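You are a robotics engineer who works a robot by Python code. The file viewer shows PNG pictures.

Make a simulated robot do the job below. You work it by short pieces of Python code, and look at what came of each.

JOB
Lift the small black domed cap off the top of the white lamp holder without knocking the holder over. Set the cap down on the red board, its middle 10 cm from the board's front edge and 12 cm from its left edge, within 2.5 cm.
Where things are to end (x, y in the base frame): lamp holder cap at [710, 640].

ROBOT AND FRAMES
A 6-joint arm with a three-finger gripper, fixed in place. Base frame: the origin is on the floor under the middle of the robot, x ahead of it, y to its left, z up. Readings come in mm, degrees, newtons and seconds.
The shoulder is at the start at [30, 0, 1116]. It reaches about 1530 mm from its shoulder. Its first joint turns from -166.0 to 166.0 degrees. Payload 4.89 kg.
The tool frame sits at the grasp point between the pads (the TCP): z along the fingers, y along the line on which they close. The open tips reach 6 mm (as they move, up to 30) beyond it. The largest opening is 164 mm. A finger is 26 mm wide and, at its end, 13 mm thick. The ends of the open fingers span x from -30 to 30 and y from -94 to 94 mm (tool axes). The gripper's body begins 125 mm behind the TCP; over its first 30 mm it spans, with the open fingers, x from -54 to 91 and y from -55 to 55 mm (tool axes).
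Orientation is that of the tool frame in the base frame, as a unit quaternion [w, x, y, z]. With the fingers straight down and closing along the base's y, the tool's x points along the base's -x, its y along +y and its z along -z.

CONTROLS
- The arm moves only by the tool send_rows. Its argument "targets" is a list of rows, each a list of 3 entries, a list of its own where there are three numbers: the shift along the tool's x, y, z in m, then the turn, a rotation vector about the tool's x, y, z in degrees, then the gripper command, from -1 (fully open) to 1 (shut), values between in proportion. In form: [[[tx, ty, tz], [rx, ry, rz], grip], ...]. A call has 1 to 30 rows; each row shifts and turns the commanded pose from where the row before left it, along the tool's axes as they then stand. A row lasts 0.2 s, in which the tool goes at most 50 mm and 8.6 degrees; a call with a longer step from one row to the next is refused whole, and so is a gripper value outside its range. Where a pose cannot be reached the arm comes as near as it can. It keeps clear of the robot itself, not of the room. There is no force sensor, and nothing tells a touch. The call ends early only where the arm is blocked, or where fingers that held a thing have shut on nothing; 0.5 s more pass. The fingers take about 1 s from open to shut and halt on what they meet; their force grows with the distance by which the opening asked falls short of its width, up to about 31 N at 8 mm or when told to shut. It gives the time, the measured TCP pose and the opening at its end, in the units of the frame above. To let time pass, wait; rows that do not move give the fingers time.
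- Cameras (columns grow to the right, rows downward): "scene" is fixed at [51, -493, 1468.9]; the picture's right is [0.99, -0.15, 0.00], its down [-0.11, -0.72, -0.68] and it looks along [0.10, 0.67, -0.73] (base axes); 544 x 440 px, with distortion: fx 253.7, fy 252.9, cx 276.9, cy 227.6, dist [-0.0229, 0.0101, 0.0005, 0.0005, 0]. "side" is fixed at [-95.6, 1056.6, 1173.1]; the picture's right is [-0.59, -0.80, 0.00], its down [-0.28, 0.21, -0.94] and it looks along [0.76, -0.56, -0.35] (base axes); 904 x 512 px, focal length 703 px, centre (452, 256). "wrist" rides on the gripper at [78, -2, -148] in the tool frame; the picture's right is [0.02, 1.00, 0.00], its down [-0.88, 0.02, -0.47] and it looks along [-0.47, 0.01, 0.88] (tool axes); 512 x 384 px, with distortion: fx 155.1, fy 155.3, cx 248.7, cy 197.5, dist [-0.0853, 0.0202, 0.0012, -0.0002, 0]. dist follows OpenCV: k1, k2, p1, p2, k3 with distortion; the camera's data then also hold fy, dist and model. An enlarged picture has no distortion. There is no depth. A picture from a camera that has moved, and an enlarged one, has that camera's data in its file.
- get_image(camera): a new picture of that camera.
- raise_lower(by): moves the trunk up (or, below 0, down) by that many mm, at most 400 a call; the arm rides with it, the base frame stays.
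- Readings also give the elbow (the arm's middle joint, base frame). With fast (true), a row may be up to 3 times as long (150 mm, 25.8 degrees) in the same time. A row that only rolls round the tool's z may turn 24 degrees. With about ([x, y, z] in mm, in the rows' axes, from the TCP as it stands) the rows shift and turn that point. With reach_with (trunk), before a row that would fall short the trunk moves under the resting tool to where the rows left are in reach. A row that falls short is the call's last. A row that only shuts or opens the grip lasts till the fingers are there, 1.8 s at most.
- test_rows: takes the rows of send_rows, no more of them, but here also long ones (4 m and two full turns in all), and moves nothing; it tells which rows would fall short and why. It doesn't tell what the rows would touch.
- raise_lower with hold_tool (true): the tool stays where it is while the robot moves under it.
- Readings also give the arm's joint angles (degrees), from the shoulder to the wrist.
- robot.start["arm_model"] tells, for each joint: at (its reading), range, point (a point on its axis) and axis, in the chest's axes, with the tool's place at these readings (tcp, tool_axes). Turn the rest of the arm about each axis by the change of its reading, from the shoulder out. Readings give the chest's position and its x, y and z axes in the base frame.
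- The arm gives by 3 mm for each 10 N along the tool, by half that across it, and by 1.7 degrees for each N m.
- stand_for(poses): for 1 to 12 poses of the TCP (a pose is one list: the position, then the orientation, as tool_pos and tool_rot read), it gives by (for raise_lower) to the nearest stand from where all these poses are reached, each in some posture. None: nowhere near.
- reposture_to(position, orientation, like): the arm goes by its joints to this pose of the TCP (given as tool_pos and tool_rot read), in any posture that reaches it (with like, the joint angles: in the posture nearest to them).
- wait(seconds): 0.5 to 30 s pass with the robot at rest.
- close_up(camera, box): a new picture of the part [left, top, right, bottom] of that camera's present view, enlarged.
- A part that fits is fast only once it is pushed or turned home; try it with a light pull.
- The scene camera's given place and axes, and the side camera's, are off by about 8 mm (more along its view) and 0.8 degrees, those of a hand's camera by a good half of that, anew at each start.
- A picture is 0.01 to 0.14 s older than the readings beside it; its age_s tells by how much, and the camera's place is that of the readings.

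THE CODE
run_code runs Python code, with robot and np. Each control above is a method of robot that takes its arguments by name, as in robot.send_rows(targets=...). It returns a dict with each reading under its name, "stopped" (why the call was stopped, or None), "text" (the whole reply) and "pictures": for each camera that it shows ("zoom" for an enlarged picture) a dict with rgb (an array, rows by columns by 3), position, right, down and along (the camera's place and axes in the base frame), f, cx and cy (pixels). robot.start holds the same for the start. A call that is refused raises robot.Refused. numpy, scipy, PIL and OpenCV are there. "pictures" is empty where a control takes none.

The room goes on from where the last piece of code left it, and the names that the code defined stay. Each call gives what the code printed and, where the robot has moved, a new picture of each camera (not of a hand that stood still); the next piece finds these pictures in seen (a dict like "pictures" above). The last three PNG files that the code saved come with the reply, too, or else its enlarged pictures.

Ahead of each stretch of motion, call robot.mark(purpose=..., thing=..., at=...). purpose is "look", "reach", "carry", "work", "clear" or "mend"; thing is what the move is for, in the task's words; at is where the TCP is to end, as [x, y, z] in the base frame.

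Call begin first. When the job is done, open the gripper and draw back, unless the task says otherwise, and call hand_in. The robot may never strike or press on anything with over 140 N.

Request:
begin()

```text
The code runs in /workdir/runs/start0.
time_s: 0.0
tool_pos: [627.8, 63.4, 1022.8]
tool_rot: [0.0, 0.001, 1.0, -0.001]
grip_width: 163.6
joint angles: [-6.1, 10.3, 0.0, 133.8, 0.0, 90.0, 6.0]
elbow: [135.8, 11.2, 1699.5]
trunk travel left (down, up): [-163.0, 227.0]
chest position: [-0.3, -0.0, 1116.7]
chest axes: [[1.0, 0.0004, 0.0], [-0.0004, 1.0, 0.0], [0.0, 0.0, 1.0]]
at 0 s; pictures: scene, wrist, side
```

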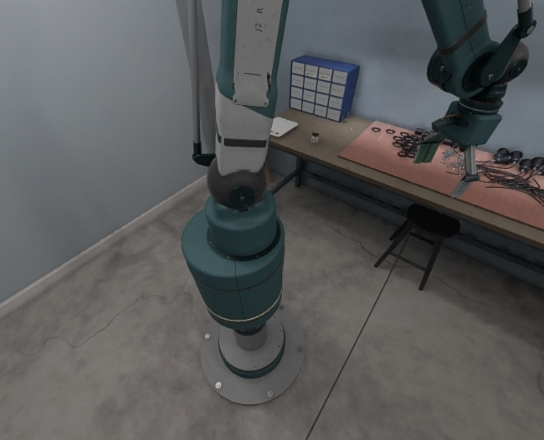

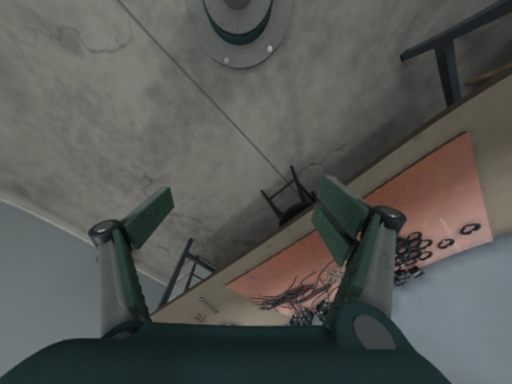

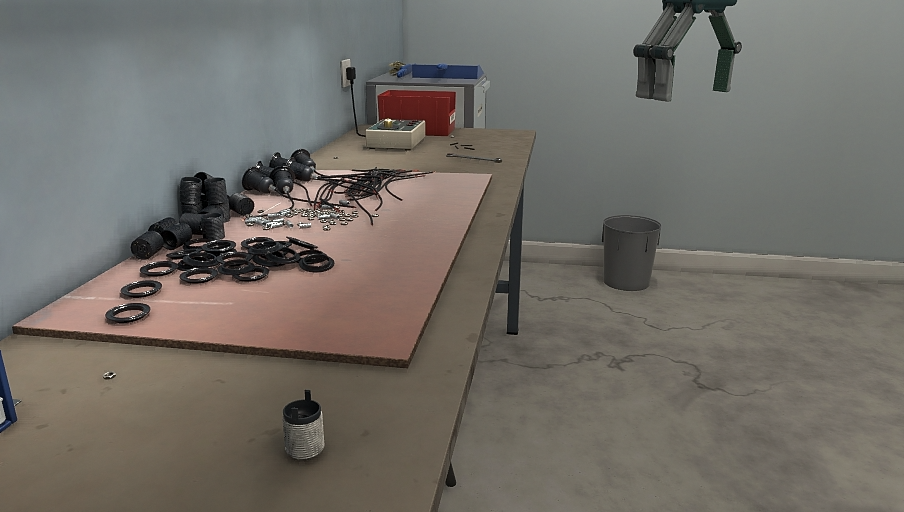

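```python
print(robot.start.keys())
print(robot.start['text'])
print(robot.start['arm_model'])
for k,v in robot.start['pictures'].items(): print(k,{a:b for a,b in v.items() if a!='rgb'})
z1=robot.close_up(camera='side',box=[250,375,360,475])
z2=robot.close_up(camera='scene',box=[285,110,355,166])
print({a:b for a,b in z1['pictures']['zoom'].items() if a!='rgb'})
print({a:b for a,b in z2['pictures']['zoom'].items() if a!='rgb'})
```

```text
dict_keys(['stopped', 'text', 'time_s', 'tool_pos', 'tool_rot', 'grip_width', 'joint angles', 'elbow', 'trunk travel left (down, up)', 'chest position', 'chest axes', 'pictures', 'arm_model'])
time_s: 0.0
tool_pos: [627.8, 63.4, 1022.8]
tool_rot: [0.0, 0.001, 1.0, -0.001]
grip_width: 163.6
joint angles: [-6.1, 10.3, 0.0, 133.8, 0.0, 90.0, 6.0]
elbow: [135.8, 11.2, 1699.5]
trunk travel left (down, up): [-163.0, 227.0]
chest position: [-0.3, -0.0, 1116.7]
chest axes: [[1.0, 0.0004, 0.0], [-0.0004, 1.0, 0.0], [0.0, 0.0, 1.0]]
{'at': [-6.05, 10.29, 0.0, 133.79, 0.0, 90.0, 6.03], 'range': [[-164.0, 164.0], [-52.0, 84.0], [0.0, 0.0], [28.0, 167.0], [-164.0, 164.0], [-115.0, 115.0], [-172.0, 172.0]], 'point': [[30.0, 0.0, -178.0], [30.0, 0.0, 0.0], [61.6, 3.3, 175.0], [135.3, 11.2, 583.3], [528.1, 52.8, 204.6], [627.6, 63.3, 204.6], [627.6, 63.3, 139.6]], 'axis': [[0.0, 0.0, -1.0], [0.0, 0.0, 0.0], [0.0, 0.0, 0.0], [0.0, 0.0, 0.0], [0.9944, 0.1054, 0.0], [-0.1054, 0.9944, 0.0], [0.0, 0.0, -1.0]], 'slides': [False, False, False, False, False, False, False], 'tcp': [627.6, 63.3, -92.4], 'tool_axes': [[-1.0, -0.0004, 0.0], [-0.0004, 1.0, 0.0], [0.0, 0.0, -1.0]]}
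scene {'position': array([  51. , -493. , 1468.9]), 'right': array([ 0.9886, -0.1506,  0.    ]), 'down': array([-0.1101, -0.7228, -0.6822]), 'along': array([ 0.1027,  0.6744, -0.7311]), 'f': 253.7, 'cx': 276.9, 'cy': 227.6, 'fy': 252.9, 'dist': array([-0.0229,  0.0101,  0.0005,  0.0005,  0.    ]), 'model': 'radial', 'age_s': 0.029}
wrist {'position': array([ 550. ,   61.9, 1171.1]), 'right': array([-2.310e-02,  9.998e-01, -8.000e-04]), 'down': array([0.881 , 0.0207, 0.4726]), 'along': array([ 0.4725,  0.0102, -0.8813]), 'f': 155.1, 'cx': 248.7, 'cy': 197.5, 'fy': 155.3, 'dist': array([-0.0853,  0.0202,  0.0012, -0.0002,  0.    ]), 'model': 'radial', 'age_s': 0.046}
side {'position': array([ -95.6, 1056.6, 1173.1]), 'right': array([-0.5935, -0.8048,  0.    ]), 'down': array([-0.2782,  0.2052, -0.9383]), 'along': array([ 0.7552, -0.5569, -0.3457]), 'f': 703.4, 'cx': 452.0, 'cy': 256.0, 'age_s': 0.019}
{'position': array([ -95.6, 1056.6, 1173.1]), 'right': array([-0.5935, -0.8048,  0.    ]), 'down': array([-0.2782,  0.2052, -0.9383]), 'along': array([ 0.7552, -0.5569, -0.3457]), 'f': 3601.2, 'cx': 1204.6, 'cy': -609.3, 'age_s': 0.019}
{'position': array([  51. , -493. , 1468.9]), 'right': array([ 0.9886, -0.1506,  0.    ]), 'down': array([-0.1101, -0.7228, -0.6822]), 'along': array([ 0.1027,  0.6744, -0.7311]), 'f': 1958.0, 'cx': -62.5, 'cy': 918.1, 'age_s': 0.029}
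at 0 s; pictures: 002_zoom.png, 003_zoom.png
```

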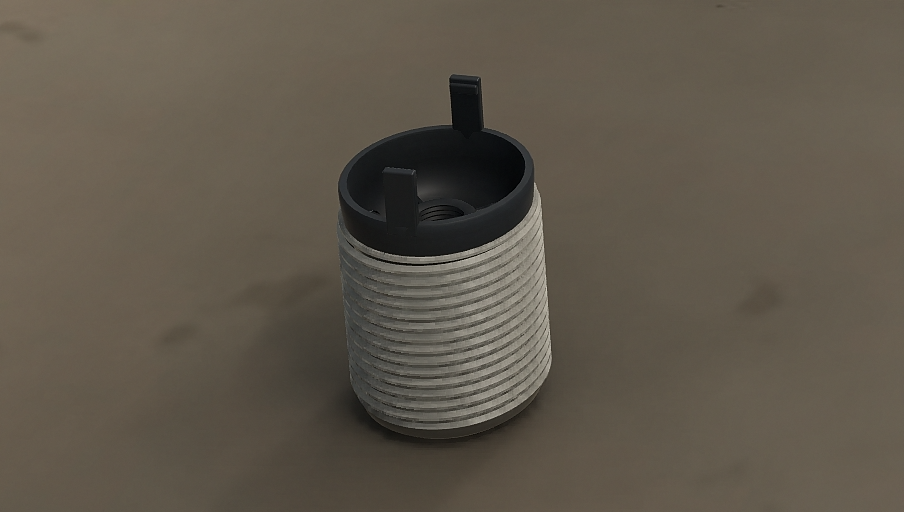

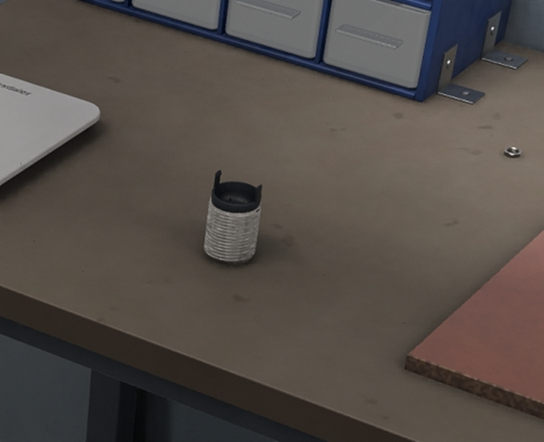

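```python
import cv2
from PIL import Image
from scipy.spatial.transform import Rotation as R
def ray(p,u,v):
    if 'dist' in p and p['dist'] is not None:
        K=np.array([[p['f'],0,p['cx']],[0,p.get('fy',p['f']),p['cy']],[0,0,1.]])
        x,y=cv2.undistortPointsIter(np.array([[[u,v]]],float),K,np.array(p['dist']),None,None,(3,100,1e-9))[0,0]
    else:
        x,y=(u-p['cx'])/p['f'],(v-p['cy'])/p['f']
    d=x*p['right']+y*p['down']+p['along']
    return np.array(p['position'],float),d/np.linalg.norm(d)
def tri(*rs):
    A=np.zeros((3,3));b=np.zeros(3)
    for o,d in rs:
        M=np.eye(3)-np.outer(d,d);A+=M;b+=M@o
    X=np.linalg.solve(A,b)
    return X,[np.linalg.norm(np.cross(X-o,d)) for o,d in rs]
def onz(r,z):
    o,d=r;return o+d*(z-o[2])/d[2]
def proj(p,X):
    X=np.atleast_2d(X)-p['position']
    c=np.stack([X@p['right'],X@p['down'],X@p['along']],1)
    if 'dist' in p and p['dist'] is not None:
        K=np.array([[p['f'],0,p['cx']],[0,p.get('fy',p['f']),p['cy']],[0,0,1.]])
        return cv2.projectPoints(c,np.zeros(3),np.zeros(3),K,np.array(p['dist']))[0][:,0]
    return np.stack([p['cx']+p['f']*c[:,0]/c[:,2],p['cy']+p['f']*c[:,1]/c[:,2]],1)
S1=z1['pictures']['zoom'];C1=z2['pictures']['zoom']
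print('rim centre',tri(ray(S1,436,176),ray(C1,237,194)))
print('tab near side',tri(ray(S1,400,169),ray(C1,219,171)))
print('tab far side',tri(ray(S1,465,77),ray(C1,260,185)))
print('board corner top',tri(ray(robot.start['pictures']['side'],409,360),ray(C1,407,357)))
C2=robot.close_up(camera='scene',box=[295,120,335,152])['pictures']['zoom']
S2=robot.close_up(camera='side',box=[340,300,490,385])['pictures']['zoom']
C3=robot.close_up(camera='scene',box=[320,105,420,186])['pictures']['zoom']
```

```text
rim centre (array([473.58809497, 819.18297455, 787.84858602]), [np.float64(3.2555839087992435), np.float64(3.2555839087993292)])
tab near side (array([461.69418625, 831.1839739 , 800.20057693]), [np.float64(3.0677395171401116), np.float64(3.0677395171401116)])
tab far side (array([485.72578651, 806.58966168, 799.71856196]), [np.float64(2.916738650336161), np.float64(2.9167386503361414)])
board corner top (array([551.55123759, 643.0837964 , 751.81796364]), [np.float64(3.0045659633992043), np.float64(3.004565963399529)])
at 0 s; pictures: 004_zoom.png, 005_zoom.png, 006_zoom.png
```

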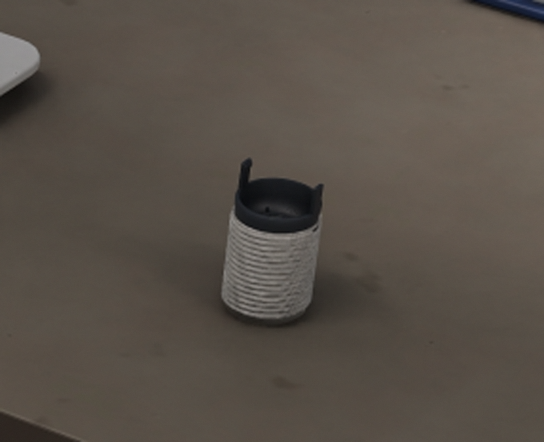

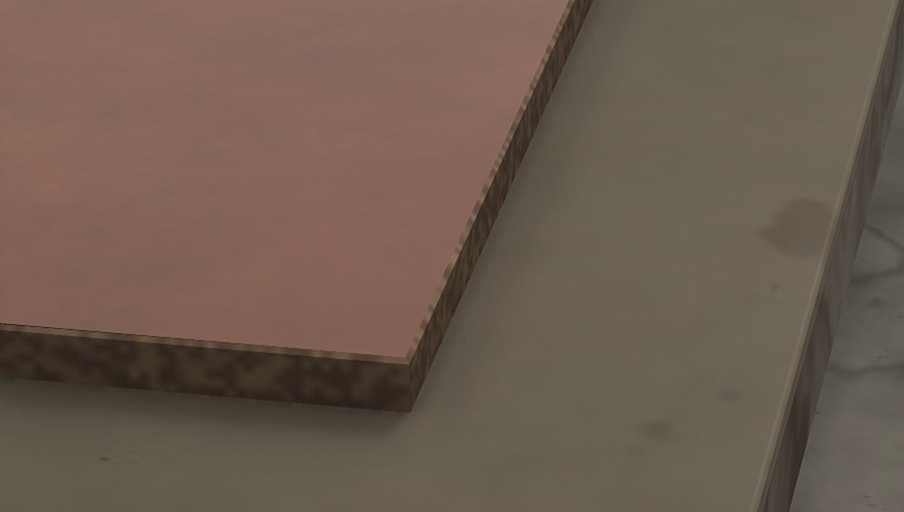

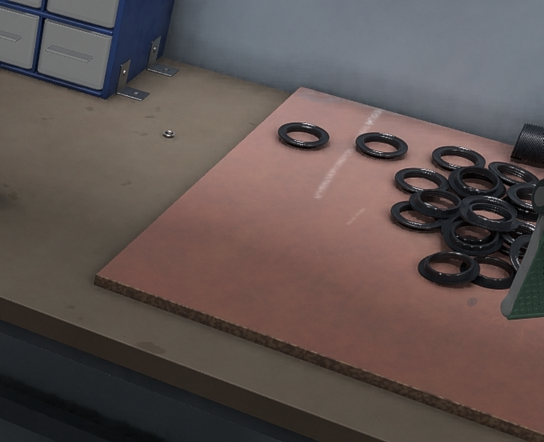

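```python
P=robot.start['pictures']
print('corner',tri(ray(S2,409,360),ray(C3,96,276)))
print('back corner',tri(ray(P['side'],13,326),ray(C3,301,87)))
print('nut',tri(ray(P['side'],109,375),ray(C3,168,133)))
print('ring',tri(ray(P['side'],128,312),ray(C3,304,134)))
print('ring2',tri(ray(P['side'],141,288),ray(C3,382,144)))
print('wrist corner',onz(ray(P['wrist'],469,131),752),onz(ray(P['wrist'],493,240),752),onz(ray(P['wrist'],227,285),752))
print('far corner',onz(ray(P['side'],492,174),752))
G1=robot.close_up(camera='side',box=[600,0,790,110])['pictures']['zoom']
G2=robot.close_up(camera='scene',box=[400,100,520,205])['pictures']['zoom']
G3=robot.close_up(camera='wrist',box=[70,120,430,384])['pictures']['zoom']
```

```text
corner (array([552.52078391, 643.89087343, 751.60181735]), [np.float64(3.395583166670733), np.float64(3.3955831666706886)])
back corner (array([ 933.21784119, 1022.75995321,  753.40631088]), [np.float64(7.852105653820852), np.float64(7.852105653820989)])
nut (array([739.53276175, 946.30538907, 744.13427971]), [np.float64(6.083315953148382), np.float64(6.083315953148579)])
ring (array([876.60478721, 890.64867991, 760.05548937]), [np.float64(6.562606988035157), np.float64(6.562606988035238)])
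ring2 (array([953.0029304 , 854.51355139, 760.55223191]), [np.float64(6.972537302546204), np.float64(6.972537302546095)])
wrist corner [557.85269344 651.32864779 752.        ] [ 938.46884205 1029.09975784  752.        ] [1229.19433085  -21.80327558  752.        ]
far corner [1247.76734684  -59.93868482  752.        ]
at 0 s; pictures: 007_zoom.png, 008_zoom.png, 009_zoom.png
```

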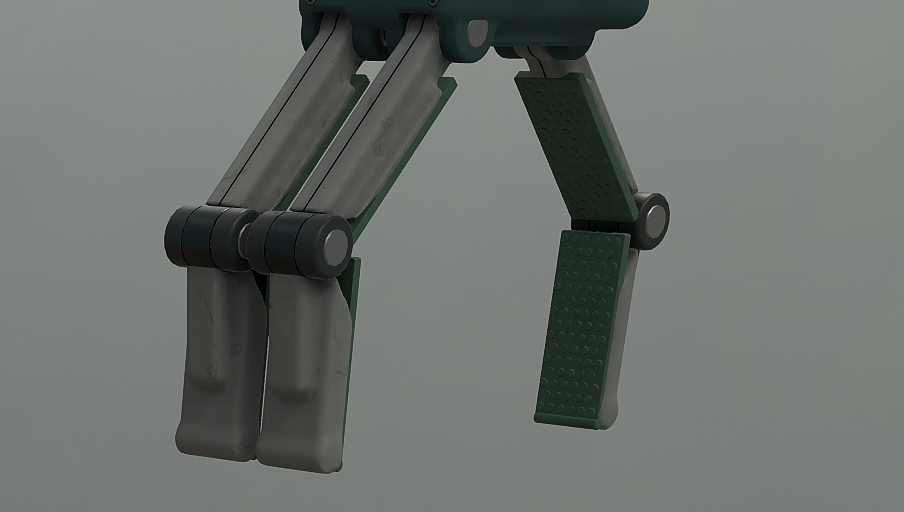

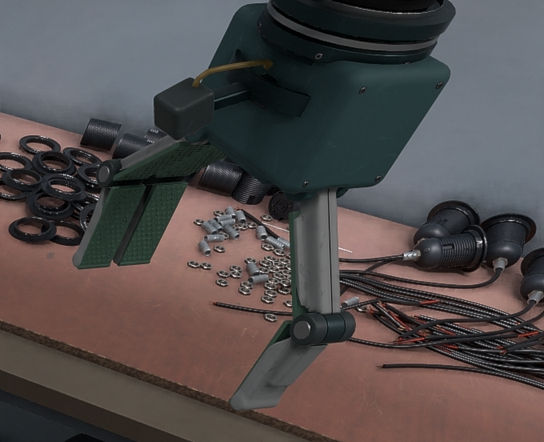

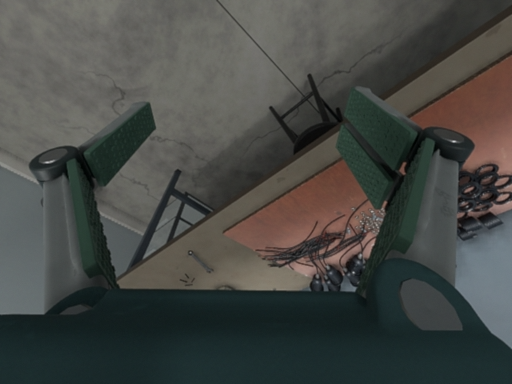

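```python
def Rq(q): return R.from_quat([q[1],q[2],q[3],q[0]])
st=robot.start
def T(st,pts): return np.array(st['tool_pos'])+Rq(st['tool_rot']).apply(pts)
pts=np.array([[13,-81.8,6],[-13,-81.8,6],[30,81.8,6],[-30,81.8,6],[30,94,6],[-30,94,6]])
for g in (G1,G2,G3): print(proj(g,T(st,pts)).round(1).tolist())
print('cabinet',onz(ray(C1,420,100),742),onz(ray(C1,85,2),742),'tablet',onz(ray(C1,98,115),750))
R0=R.from_matrix(np.array([[-1,0,0],[0,1,0],[0,0,-1.]]))
def Ryaw(a): return R.from_euler('z',a,degrees=True)*R0
def gw(w): return float(np.clip(1-2*w/164,-1,1))
def rows_from(p0,r0,poses):
    rows=[];p=np.array(p0,float);r=r0
    for (q,s,g) in poses:
        rows.append([(r.inv().apply(np.array(q)-p)/1000).tolist(),(r.inv()*s).as_rotvec(degrees=True).tolist(),float(g)])
        p=np.array(q,float);r=s
    return rows
def prof(n,a=0.3):
    t=(np.arange(n)+.5)/n
    v=np.minimum(1,np.minimum(t,1-t)/a); v=np.sin(v*np.pi/2)
    return np.cumsum(v)/v.sum()
def line(p0,r0,g0,p1,r1,g1,n):
    p0=np.array(p0,float);p1=np.array(p1,float);rv=(r0.inv()*r1).as_rotvec()
    return [(p0+(p1-p0)*s,r0*R.from_rotvec(rv*s),g0+(g1-g0)*s) for s in prof(n)]
pre=np.array([476,826,875.]);Rg=Ryaw(-45)
rows=rows_from(st['tool_pos'],Rq(st['tool_rot']),line(st['tool_pos'],Rq(st['tool_rot']),-1,pre,Rg,gw(60),22))
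print(max(np.linalg.norm(r[0]) for r in rows))
print(robot.test_rows(targets=rows)['text'])
```

```text
[[542.4, 443.6], [480.8, 436.1], [291.6, 488.4], [149.8, 468.2], [267.8, 491.6], [126.2, 471.2]]
[[227.0, 392.6], [262.2, 388.9], [78.6, 262.7], [149.8, 256.4], [70.6, 254.2], [141.2, 248.1]]
[[154.8, 94.8], [160.9, 122.1], [357.2, 79.6], [340.0, 141.5], [372.4, 80.0], [352.9, 141.8]]
cabinet [ 690.321817   1037.67038461  742.        ] [ 454.55869595 1273.86265827  742.        ] tablet [ 415.6315012  1033.92559248  750.        ]
0.04595258204935606
every row is in reach
at 0 s; pictures: scene, wrist, side
```

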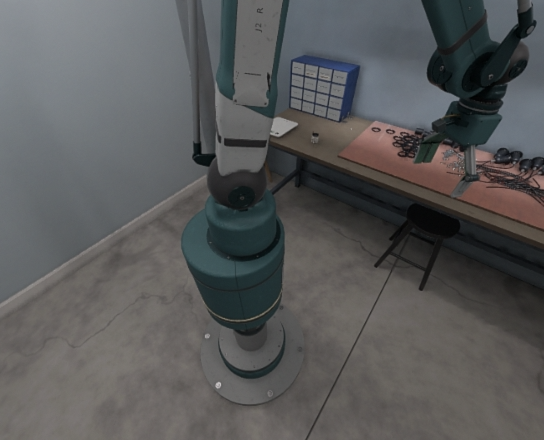

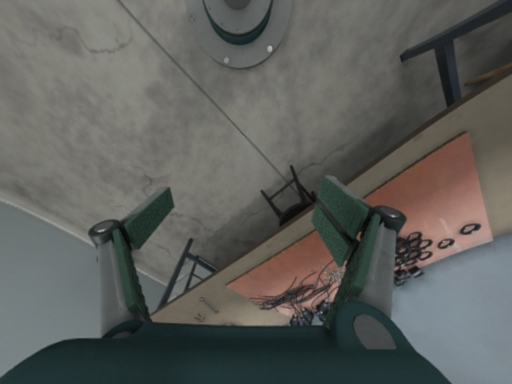

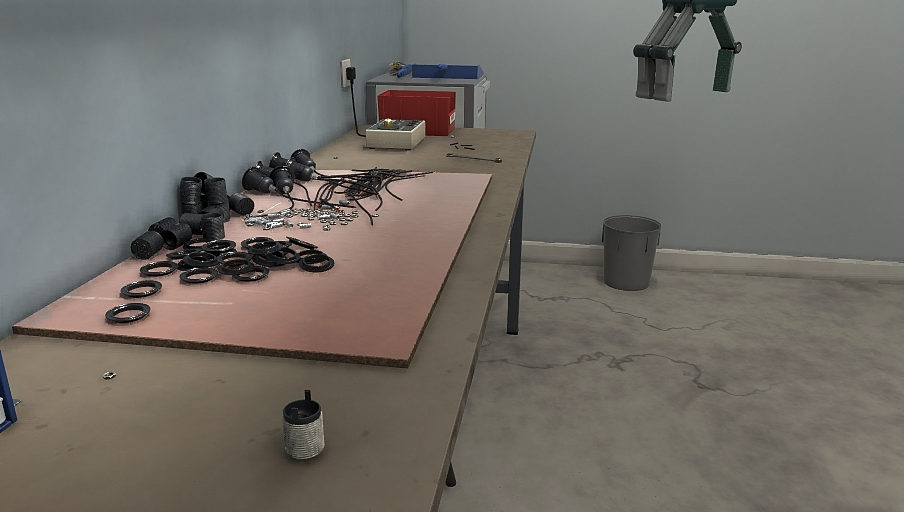

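```python
from scipy.optimize import least_squares
def adj(p,x):
    q=dict(p);r=R.from_rotvec(np.radians(x[3:6]))
    q['position']=p['position']+x[:3]
    for k in('right','down','along'): q[k]=r.apply(p[k])
    return q
def adjw(p,x):
    M=np.stack([p['right'],p['down'],p['along']],1)
    return adj(p,np.r_[M@x[:3],M@x[3:6]])
known=[('s',G1,T(st,[13,-81.8,6]),(598,429)),('s',G1,T(st,[-13,-81.8,6]),(535,421)),('s',G1,T(st,[30,81.8,6]),(342,470)),
('c',G2,T(st,[30,81.8,6]),(77,269)),('c',G2,T(st,[-30,81.8,6]),(149,263)),
('w',G3,T(st,[13,-81.8,6]),(150,102)),('w',G3,T(st,[-13,-81.8,6]),(156,128)),('w',G3,T(st,[30,81.8,6]),(353,87)),('w',G3,T(st,[-30,81.8,6]),(336,147))]
free={'rim':[('s',S1,(436,176)),('c',C1,(237,194))],'t1':[('s',S1,(400,169)),('c',C1,(219,171))],'t2':[('s',S1,(465,77)),('c',C1,(260,185))],
'corner':[('s',S2,(409,360)),('c',C3,(96,276)),('w',P['wrist'],(469,131))],
'back':[('s',P['side'],(13,326)),('c',C3,(301,87)),('w',P['wrist'],(493,240))],
'nut':[('s',P['side'],(109,375)),('c',C3,(168,133))],
'ring':[('s',P['side'],(128,312)),('c',C3,(304,134)),('w',P['wrist'],(470,228.5))],
'ring2':[('s',P['side'],(141,288)),('c',C3,(382,144)),('w',P['wrist'],(446,243))],
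'far':[('s',P['side'],(492,174)),('w',P['wrist'],(227,285))]}
def cam(k,p,x): return adj(p,x[0:6]) if k=='s' else adj(p,x[6:12]) if k=='c' else adjw(p,x[12:18])
def sig(k,p):
    f0={'s':703,'c':253.7,'w':155}[k]; return max(1.0,0.4*p['f']/f0)
def bundle():
    names=list(free)
    x0=np.r_[np.zeros(18),np.concatenate([tri(*[ray(p,*uv) for k,p,uv in free[n]])[0] for n in names])]
    def res(x):
        r=[x[:18]/np.array([6]*3+[.6]*3+[6]*3+[.6]*3+[3.5]*3+[.35]*3)]
        for k,p,X,uv in known: r.append((proj(cam(k,p,x),X)[0]-uv)/sig(k,p)/1.5)
        for i,n in enumerate(names):
            for k,p,uv in free[n]: r.append((proj(cam(k,p,x),x[18+3*i:21+3*i])[0]-uv)/sig(k,p))
        return np.concatenate(r)
    s=least_squares(res,x0)
    print('cost',s.cost,s.x[:18].round(2))
    out={n:s.x[18+3*i:21+3*i] for i,n in enumerate(names)}
    for n in names: print(n,out[n].round(1))
    return s.x[:18],out
cx_,pt=bundle()
```

```text
cost 4.535691415566122 [ 2.5  -0.19 -1.2  -0.12  0.6   0.77  1.06 -0.89  1.17  0.13 -0.18  0.21
  3.41 -5.5   0.44 -0.06  0.07  0.03]
rim [472.4 828.4 786.9]
t1 [460.2 840.2 799.2]
t2 [484.5 816.  798.3]
corner [553.6 655.  749.9]
back [ 935.  1037.2  748.4]
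nut [739.3 958.  740.8]
ring [878.7 904.2 755.1]
ring2 [956.3 869.1 754.9]
far [1228.9  -17.6  748.6]
at 0 s; pictures: none, as the robot has not moved
```

```python
pre=np.array([472.6,828.4,858.]);Rg=Ryaw(-45)
rows=rows_from(st['tool_pos'],Rq(st['tool_rot']),line(st['tool_pos'],Rq(st['tool_rot']),-1,pre,Rg,gw(56),23))
robot.mark(purpose='reach',thing='lamp holder cap',at=[472.6,828.4,811])
s1=robot.send_rows(targets=rows);print(s1['text'])
A1=robot.close_up(camera='side',box=[200,300,410,475])['pictures']['zoom']
A2=robot.close_up(camera='scene',box=[290,105,345,150])['pictures']['zoom']
A3=robot.close_up(camera='wrist',box=[185,155,315,255])['pictures']['zoom']
```

```text
time_s: 5.2
tool_pos: [469.5, 828.4, 860.0]
tool_rot: [0.001, 0.381, 0.925, 0.002]
grip_width: 55.8
joint angles: [-62.1, 46.5, 0.0, 132.0, -0.1, 89.8, 106.8]
elbow: [232.2, 377.3, 1523.9]
joints allow a turn about the tool's z of: [60.0, -280.0]
trunk travel left (down, up): [-163.0, 227.0]
chest position: [-0.4, -0.0, 1116.7]
chest axes: [[1.0, 0.0001, 0.0], [-0.0001, 1.0, 0.0], [0.0, 0.0, 1.0]]
at 5 s; pictures: scene, wrist, side, 013_zoom.png, 014_zoom.png, 015_zoom.png
```

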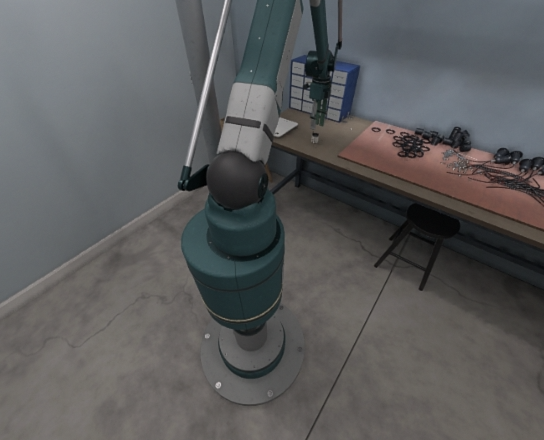

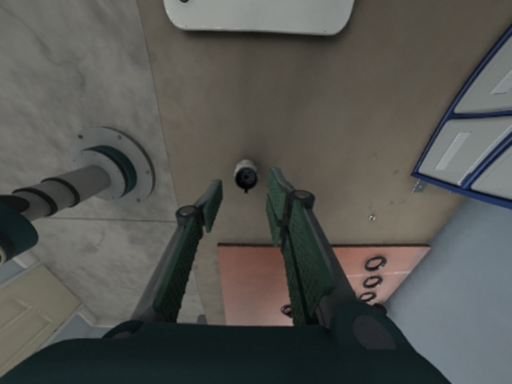

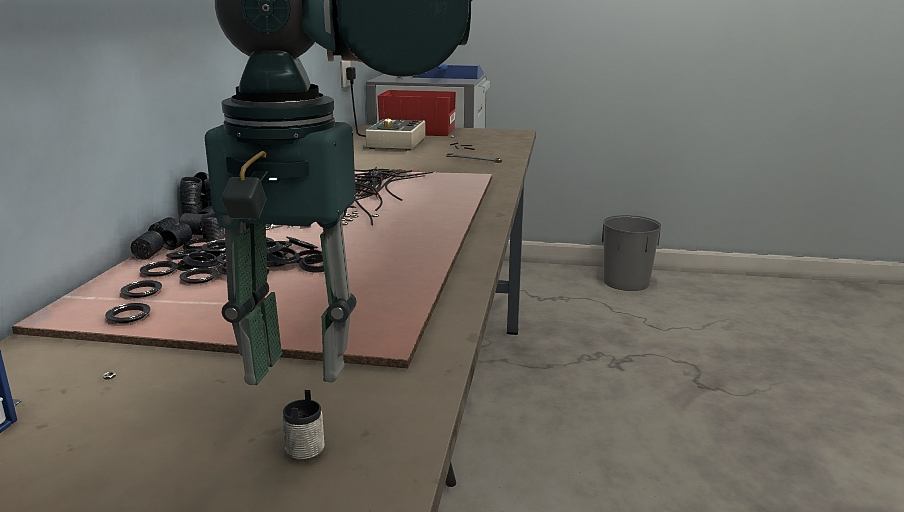

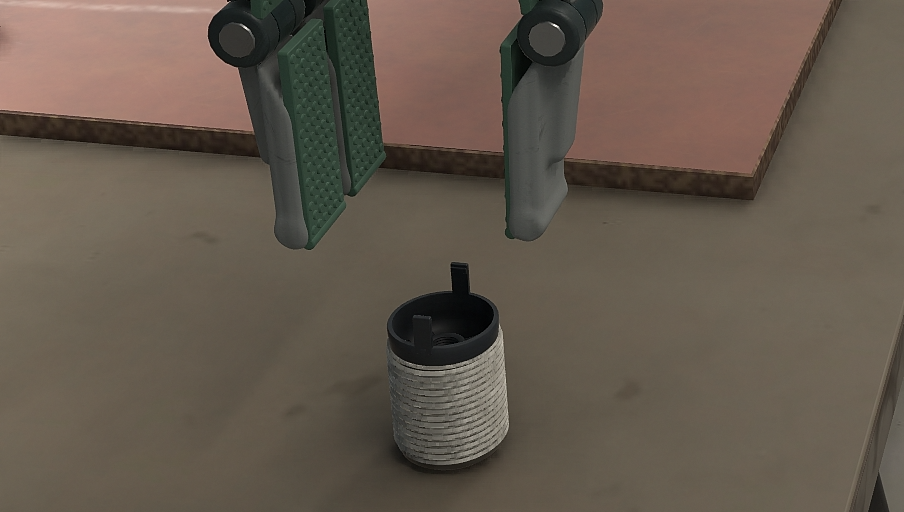

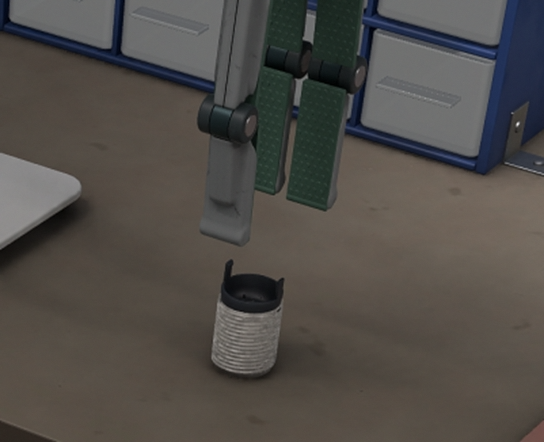

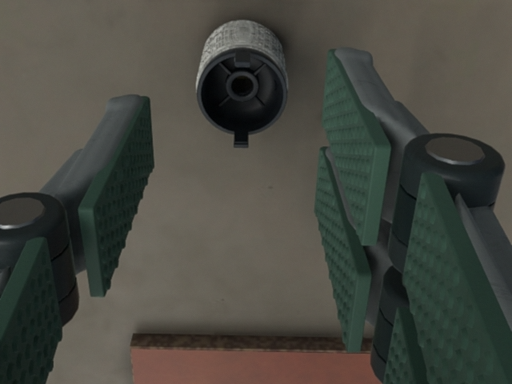

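```python
B1=robot.close_up(camera='side',box=[220,345,370,430])['pictures']['zoom']
B2=robot.close_up(camera='scene',box=[298,117,334,146])['pictures']['zoom']
B3=robot.close_up(camera='wrist',box=[208,152,286,210])['pictures']['zoom']
for n,b in (('b1',B1),('b2',B2),('b3',B3)):
    im=np.clip((b['rgb']/255.)**0.7*255,0,255).astype(np.uint8)
    Image.fromarray(im).resize((im.shape[1]*2,im.shape[0]*2),Image.LANCZOS).save(n+'.png')
    print(b['f'],b['cx'],b['cy'],b['position'])
```

```text
4236.7 1397.7 -536.1 [ -95.6 1056.6 1173.1]
3801.0 -316.0 1671.7 [  51.  -493.  1468.9]
1005.4 267.2 300.5 [ 413.   882.  1008.3]
at 5 s; pictures: b1.png, b2.png, b3.png
```

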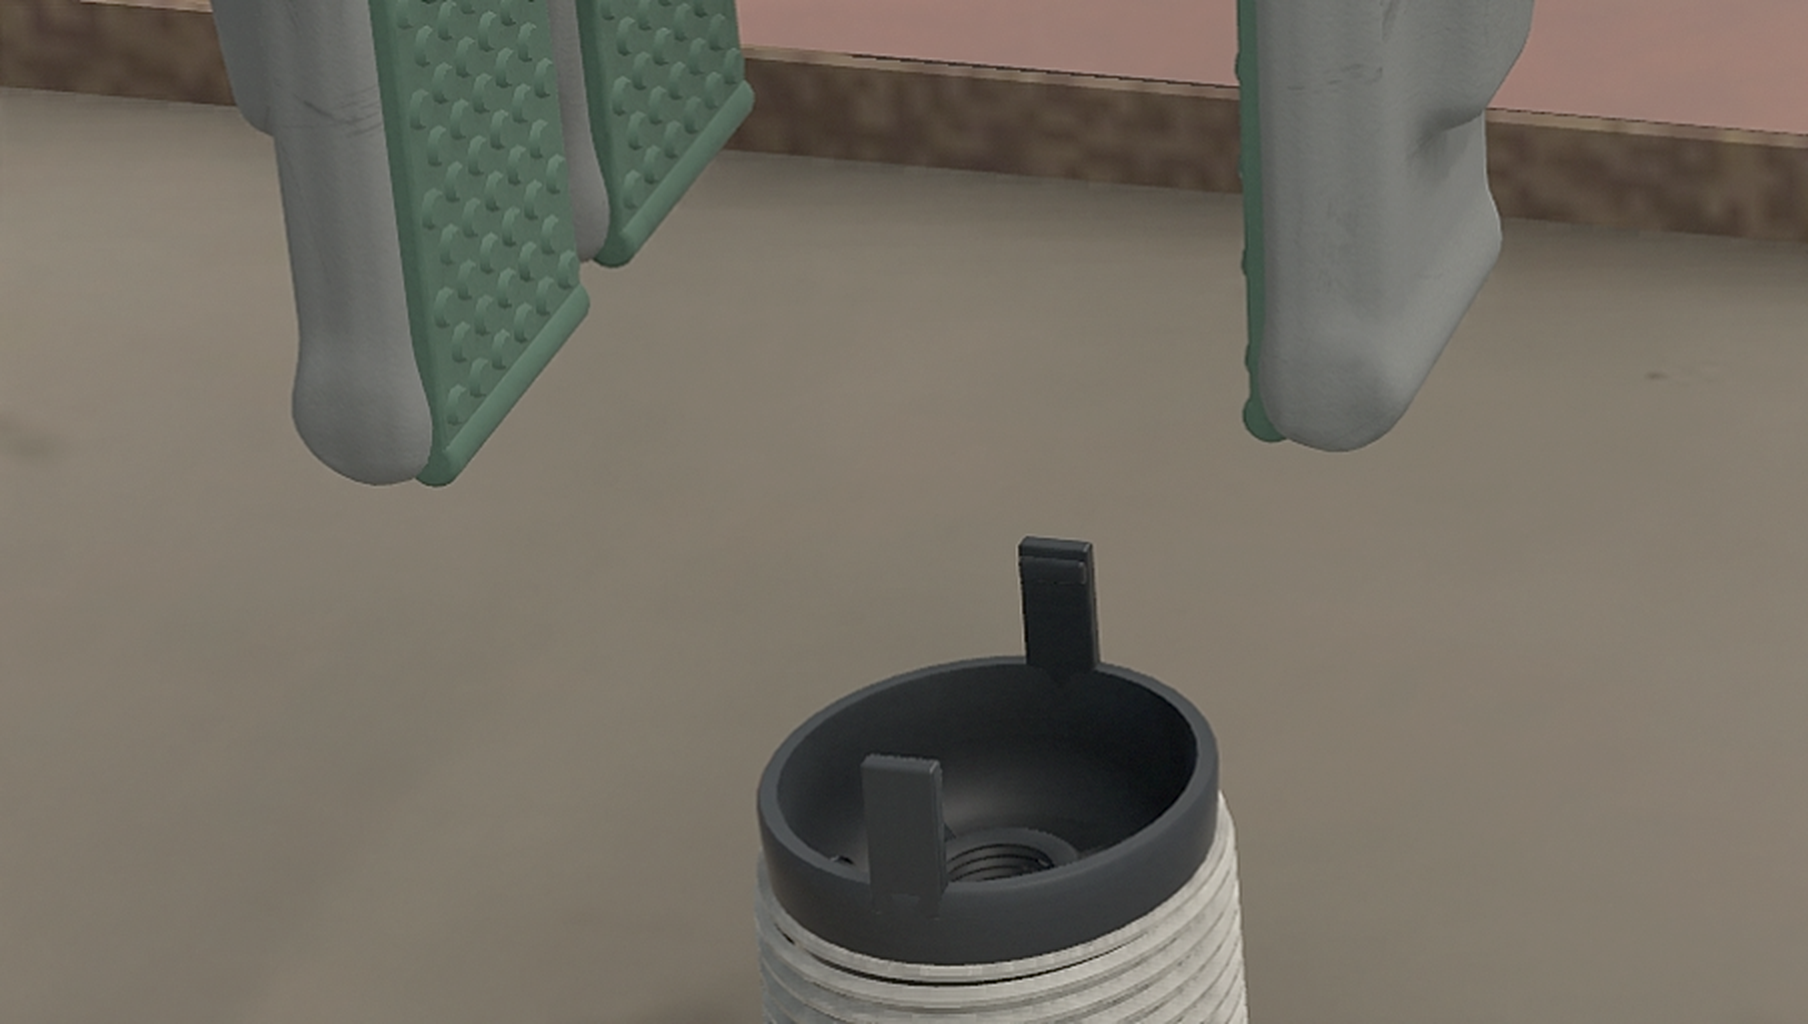

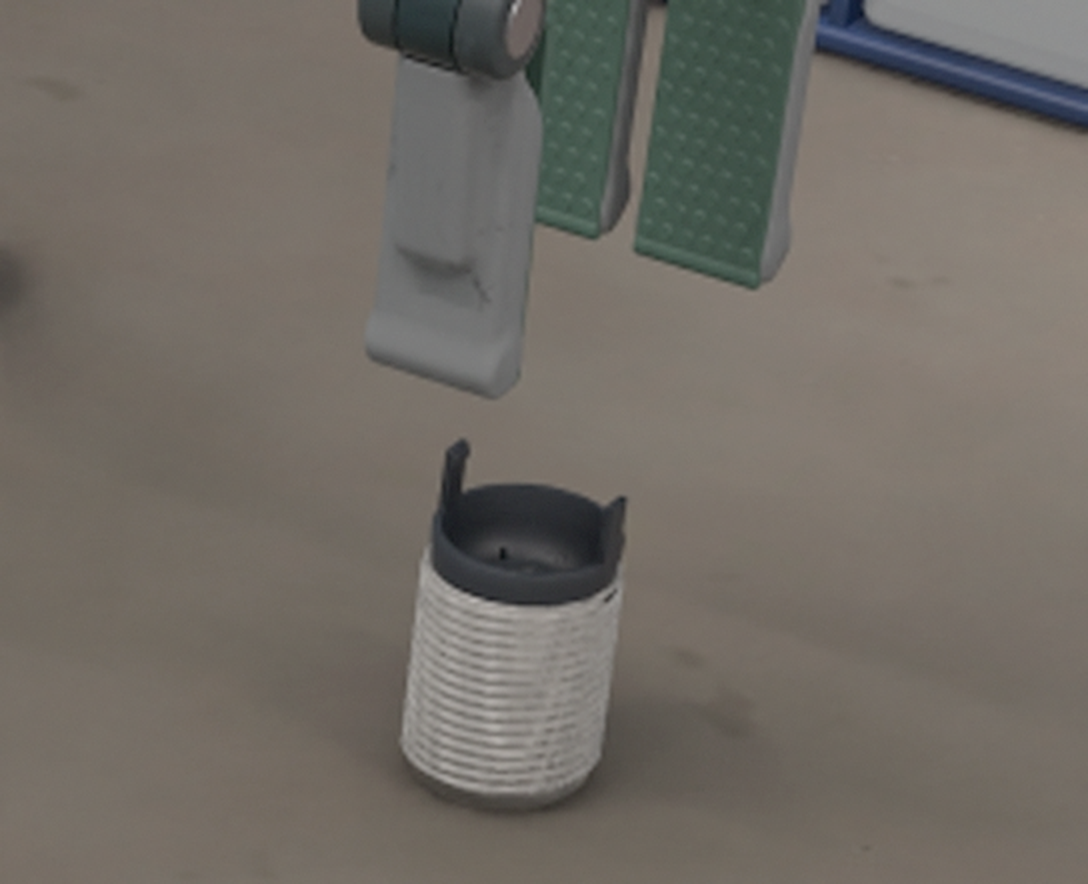

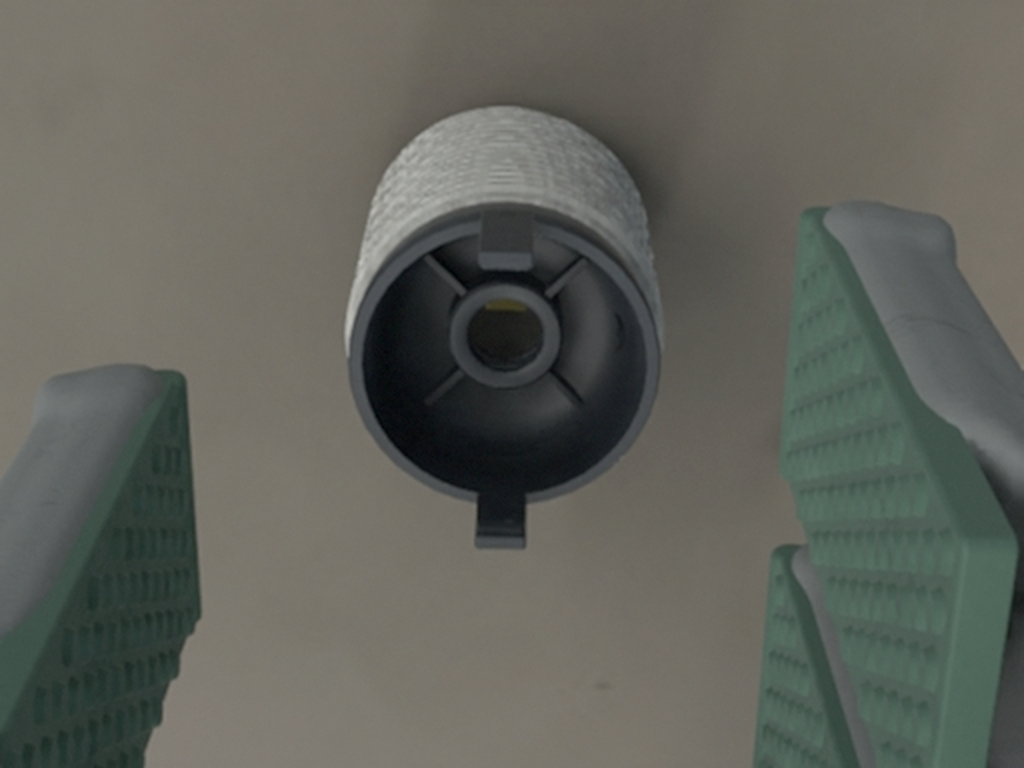

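```python
h=lambda u,v:(u/2,v/2)
free['rim']=[('s',B1,h(988,774)),('c',B2,h(529,530)),('w',B3,h(505,360))]
free['t1']=[('s',B1,h(902,762)),('c',B2,h(458,446)),('w',B3,h(505,260))]
free['t2']=[('s',B1,h(1055,543)),('c',B2,h(617,502)),('w',B3,h(500,541))]
free['f+29']=[('s',B1,h(437,466)),('w',B3,h(817,222))]
free['f+5']=[('s',B1,h(572,302)),('c',B2,h(594,231))]
free['f-5']=[('s',B1,h(612,248)),('c',B2,h(641,245)),('w',B3,h(787,560))]
free['f-29']=[('s',B1,h(736,97)),('c',B2,h(754,280))]
free['th+12']=[('s',B1,h(1268,418)),('w',B3,h(170,385))]
free['corner'].append(('w',A3,(131,346)))
W1=seen['wrist']
free['nut'].append(('w',W1,(372,217)));free['ring'].append(('w',W1,(375.5,263)))
cx_,pt=bundle()
Rt=Rq(s1['tool_rot'])
for n in pt: print(n,Rt.inv().apply(pt[n]-s1['tool_pos']).round(1))
c=cam('s',B1,cx_);d=np.linalg.norm(pt['rim']-c['position'])
a=ray(c,*h(758,800))[1];b=ray(c,*h(1217,750))[1];print('dia',np.linalg.norm(a-b)*d)
c=cam('w',B3,cx_);d=np.linalg.norm(pt['rim']-c['position'])
a=ray(c,*h(349,360))[1];b=ray(c,*h(661,360))[1];print('dia',np.linalg.norm(a-b)*d)
# overlay circles
c=cam('s',S1,cx_);im=cv2.resize(np.clip((S1['rgb']/255.)**0.7*255,0,255).astype(np.uint8),None,fx=2,fy=2,interpolation=cv2.INTER_CUBIC)
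th=np.linspace(0,2*np.pi,80)
for dz,r,col in((0,18.5,(255,0,0)),(-7,18.5,(0,255,0)),(-47,18,(0,0,255))):
    for u in proj(c,pt['rim']+np.stack([r*np.cos(th),r*np.sin(th),0*th+dz],1)): cv2.circle(im,(int(u[0]*2),int(u[1]*2)),2,col,-1)
Image.fromarray(im[100:950,550:1250]).save('o.png')
```

```text
cost 7.4625436477435985 [ 3.9  -2.43 -5.72 -0.26  0.47  0.77 -0.12  2.59  1.16 -0.06 -0.3   0.09
  4.5  -5.97 -0.29 -0.22 -0.24  0.02]
rim [473.6 825.8 785.1]
t1 [462.  837.4 796.6]
t2 [486.5 813.1 795.9]
corner [555.4 652.4 748.2]
back [ 937.6 1034.   746.1]
nut [741.8 954.8 738.5]
ring [880.8 901.2 753.4]
ring2 [958.2 866.  753.4]
far [1231.4  -20.6  749.9]
f+29 [471.1 868.7 829.6]
f+5 [488.  851.3 830.2]
f-5 [495.6 844.7 829.5]
f-29 [512.1 827.4 830.4]
th+12 [441.3 814.  829.7]
rim [-4.7  0.7 74.9]
t1 [11.6  0.8 63.4]
t2 [-22.8   0.8  64.1]
corner [-184.9  -64.9  111.5]
back [-187.4  475.1  116.1]
nut [-104.3  280.9  122.8]
ring [-240.7  340.8  108.2]
ring2 [-320.5  370.4  108.3]
far [-1138.8   -66.7   110.2]
f+29 [27.3 29.6 30.6]
f+5 [ 3.  29.1 29.9]
f-5 [-7.  29.8 30.6]
f-29 [-30.9  29.2  29.7]
th+12 [  9.9 -30.3  30.2]
dia 36.53009988693686
dia 36.49519093679319
at 5 s; pictures: o.png
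```

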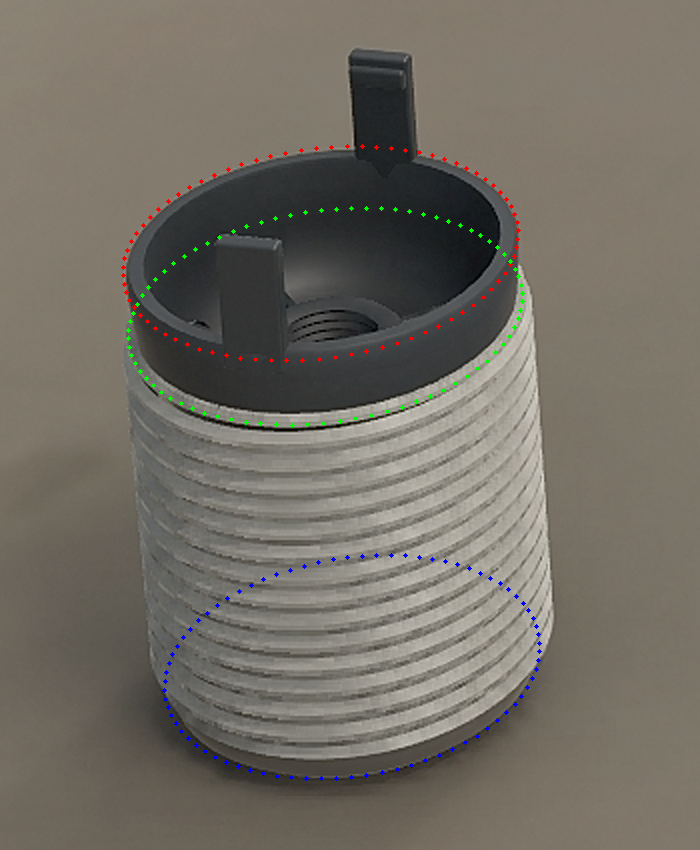

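```python
def go(s,dp,g0,g1,n,r1=None):
    p0=np.array(s['tool_pos']);r0=Rq(s['tool_rot'])
    rows=rows_from(p0,r0,line(p0,r0,g0,p0+dp,r0 if r1 is None else r1,g1,n))
    o=robot.send_rows(targets=rows);print(o['text']);return o
def shots(bs,bc,bw):
    out=[]
    for n,c,b in (('b1','side',bs),('b2','scene',bc),('b3','wrist',bw)):
        p=robot.close_up(camera=c,box=b)['pictures']['zoom'];out.append(p)
        im=np.clip((p['rgb']/255.)**0.7*255,0,255).astype(np.uint8)
        Image.fromarray(im).resize((im.shape[1]*2,im.shape[0]*2),Image.LANCZOS).save(n+'.png')
    return out
dp=Rt.apply([-3.2,1.2,47.8])
robot.mark(purpose='reach',thing='lamp holder cap',at=(np.array(s1['tool_pos'])+dp).round(1).tolist())
s2=go(s1,dp,gw(56),gw(47),7)
D1,D2,D3=shots([228,375,378,460],[298,120,334,149],[208,180,286,238])
```

```text
time_s: 7.0
tool_pos: [473.9, 827.7, 811.8]
tool_rot: [0.0, 0.38, 0.925, 0.003]
grip_width: 47.6
joint angles: [-61.8, 49.7, 0.0, 135.4, 0.0, 89.6, 106.5]
elbow: [244.9, 399.3, 1502.0]
joints allow a turn about the tool's z of: [60.0, -270.0]
trunk travel left (down, up): [-163.0, 227.0]
chest position: [-0.3, -0.0, 1116.7]
chest axes: [[1.0, 0.0, 0.0], [0.0, 1.0, 0.0], [0.0, 0.0, 1.0]]
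at 7 s; pictures: scene, wrist, side, b1.png, b2.png, b3.png
```

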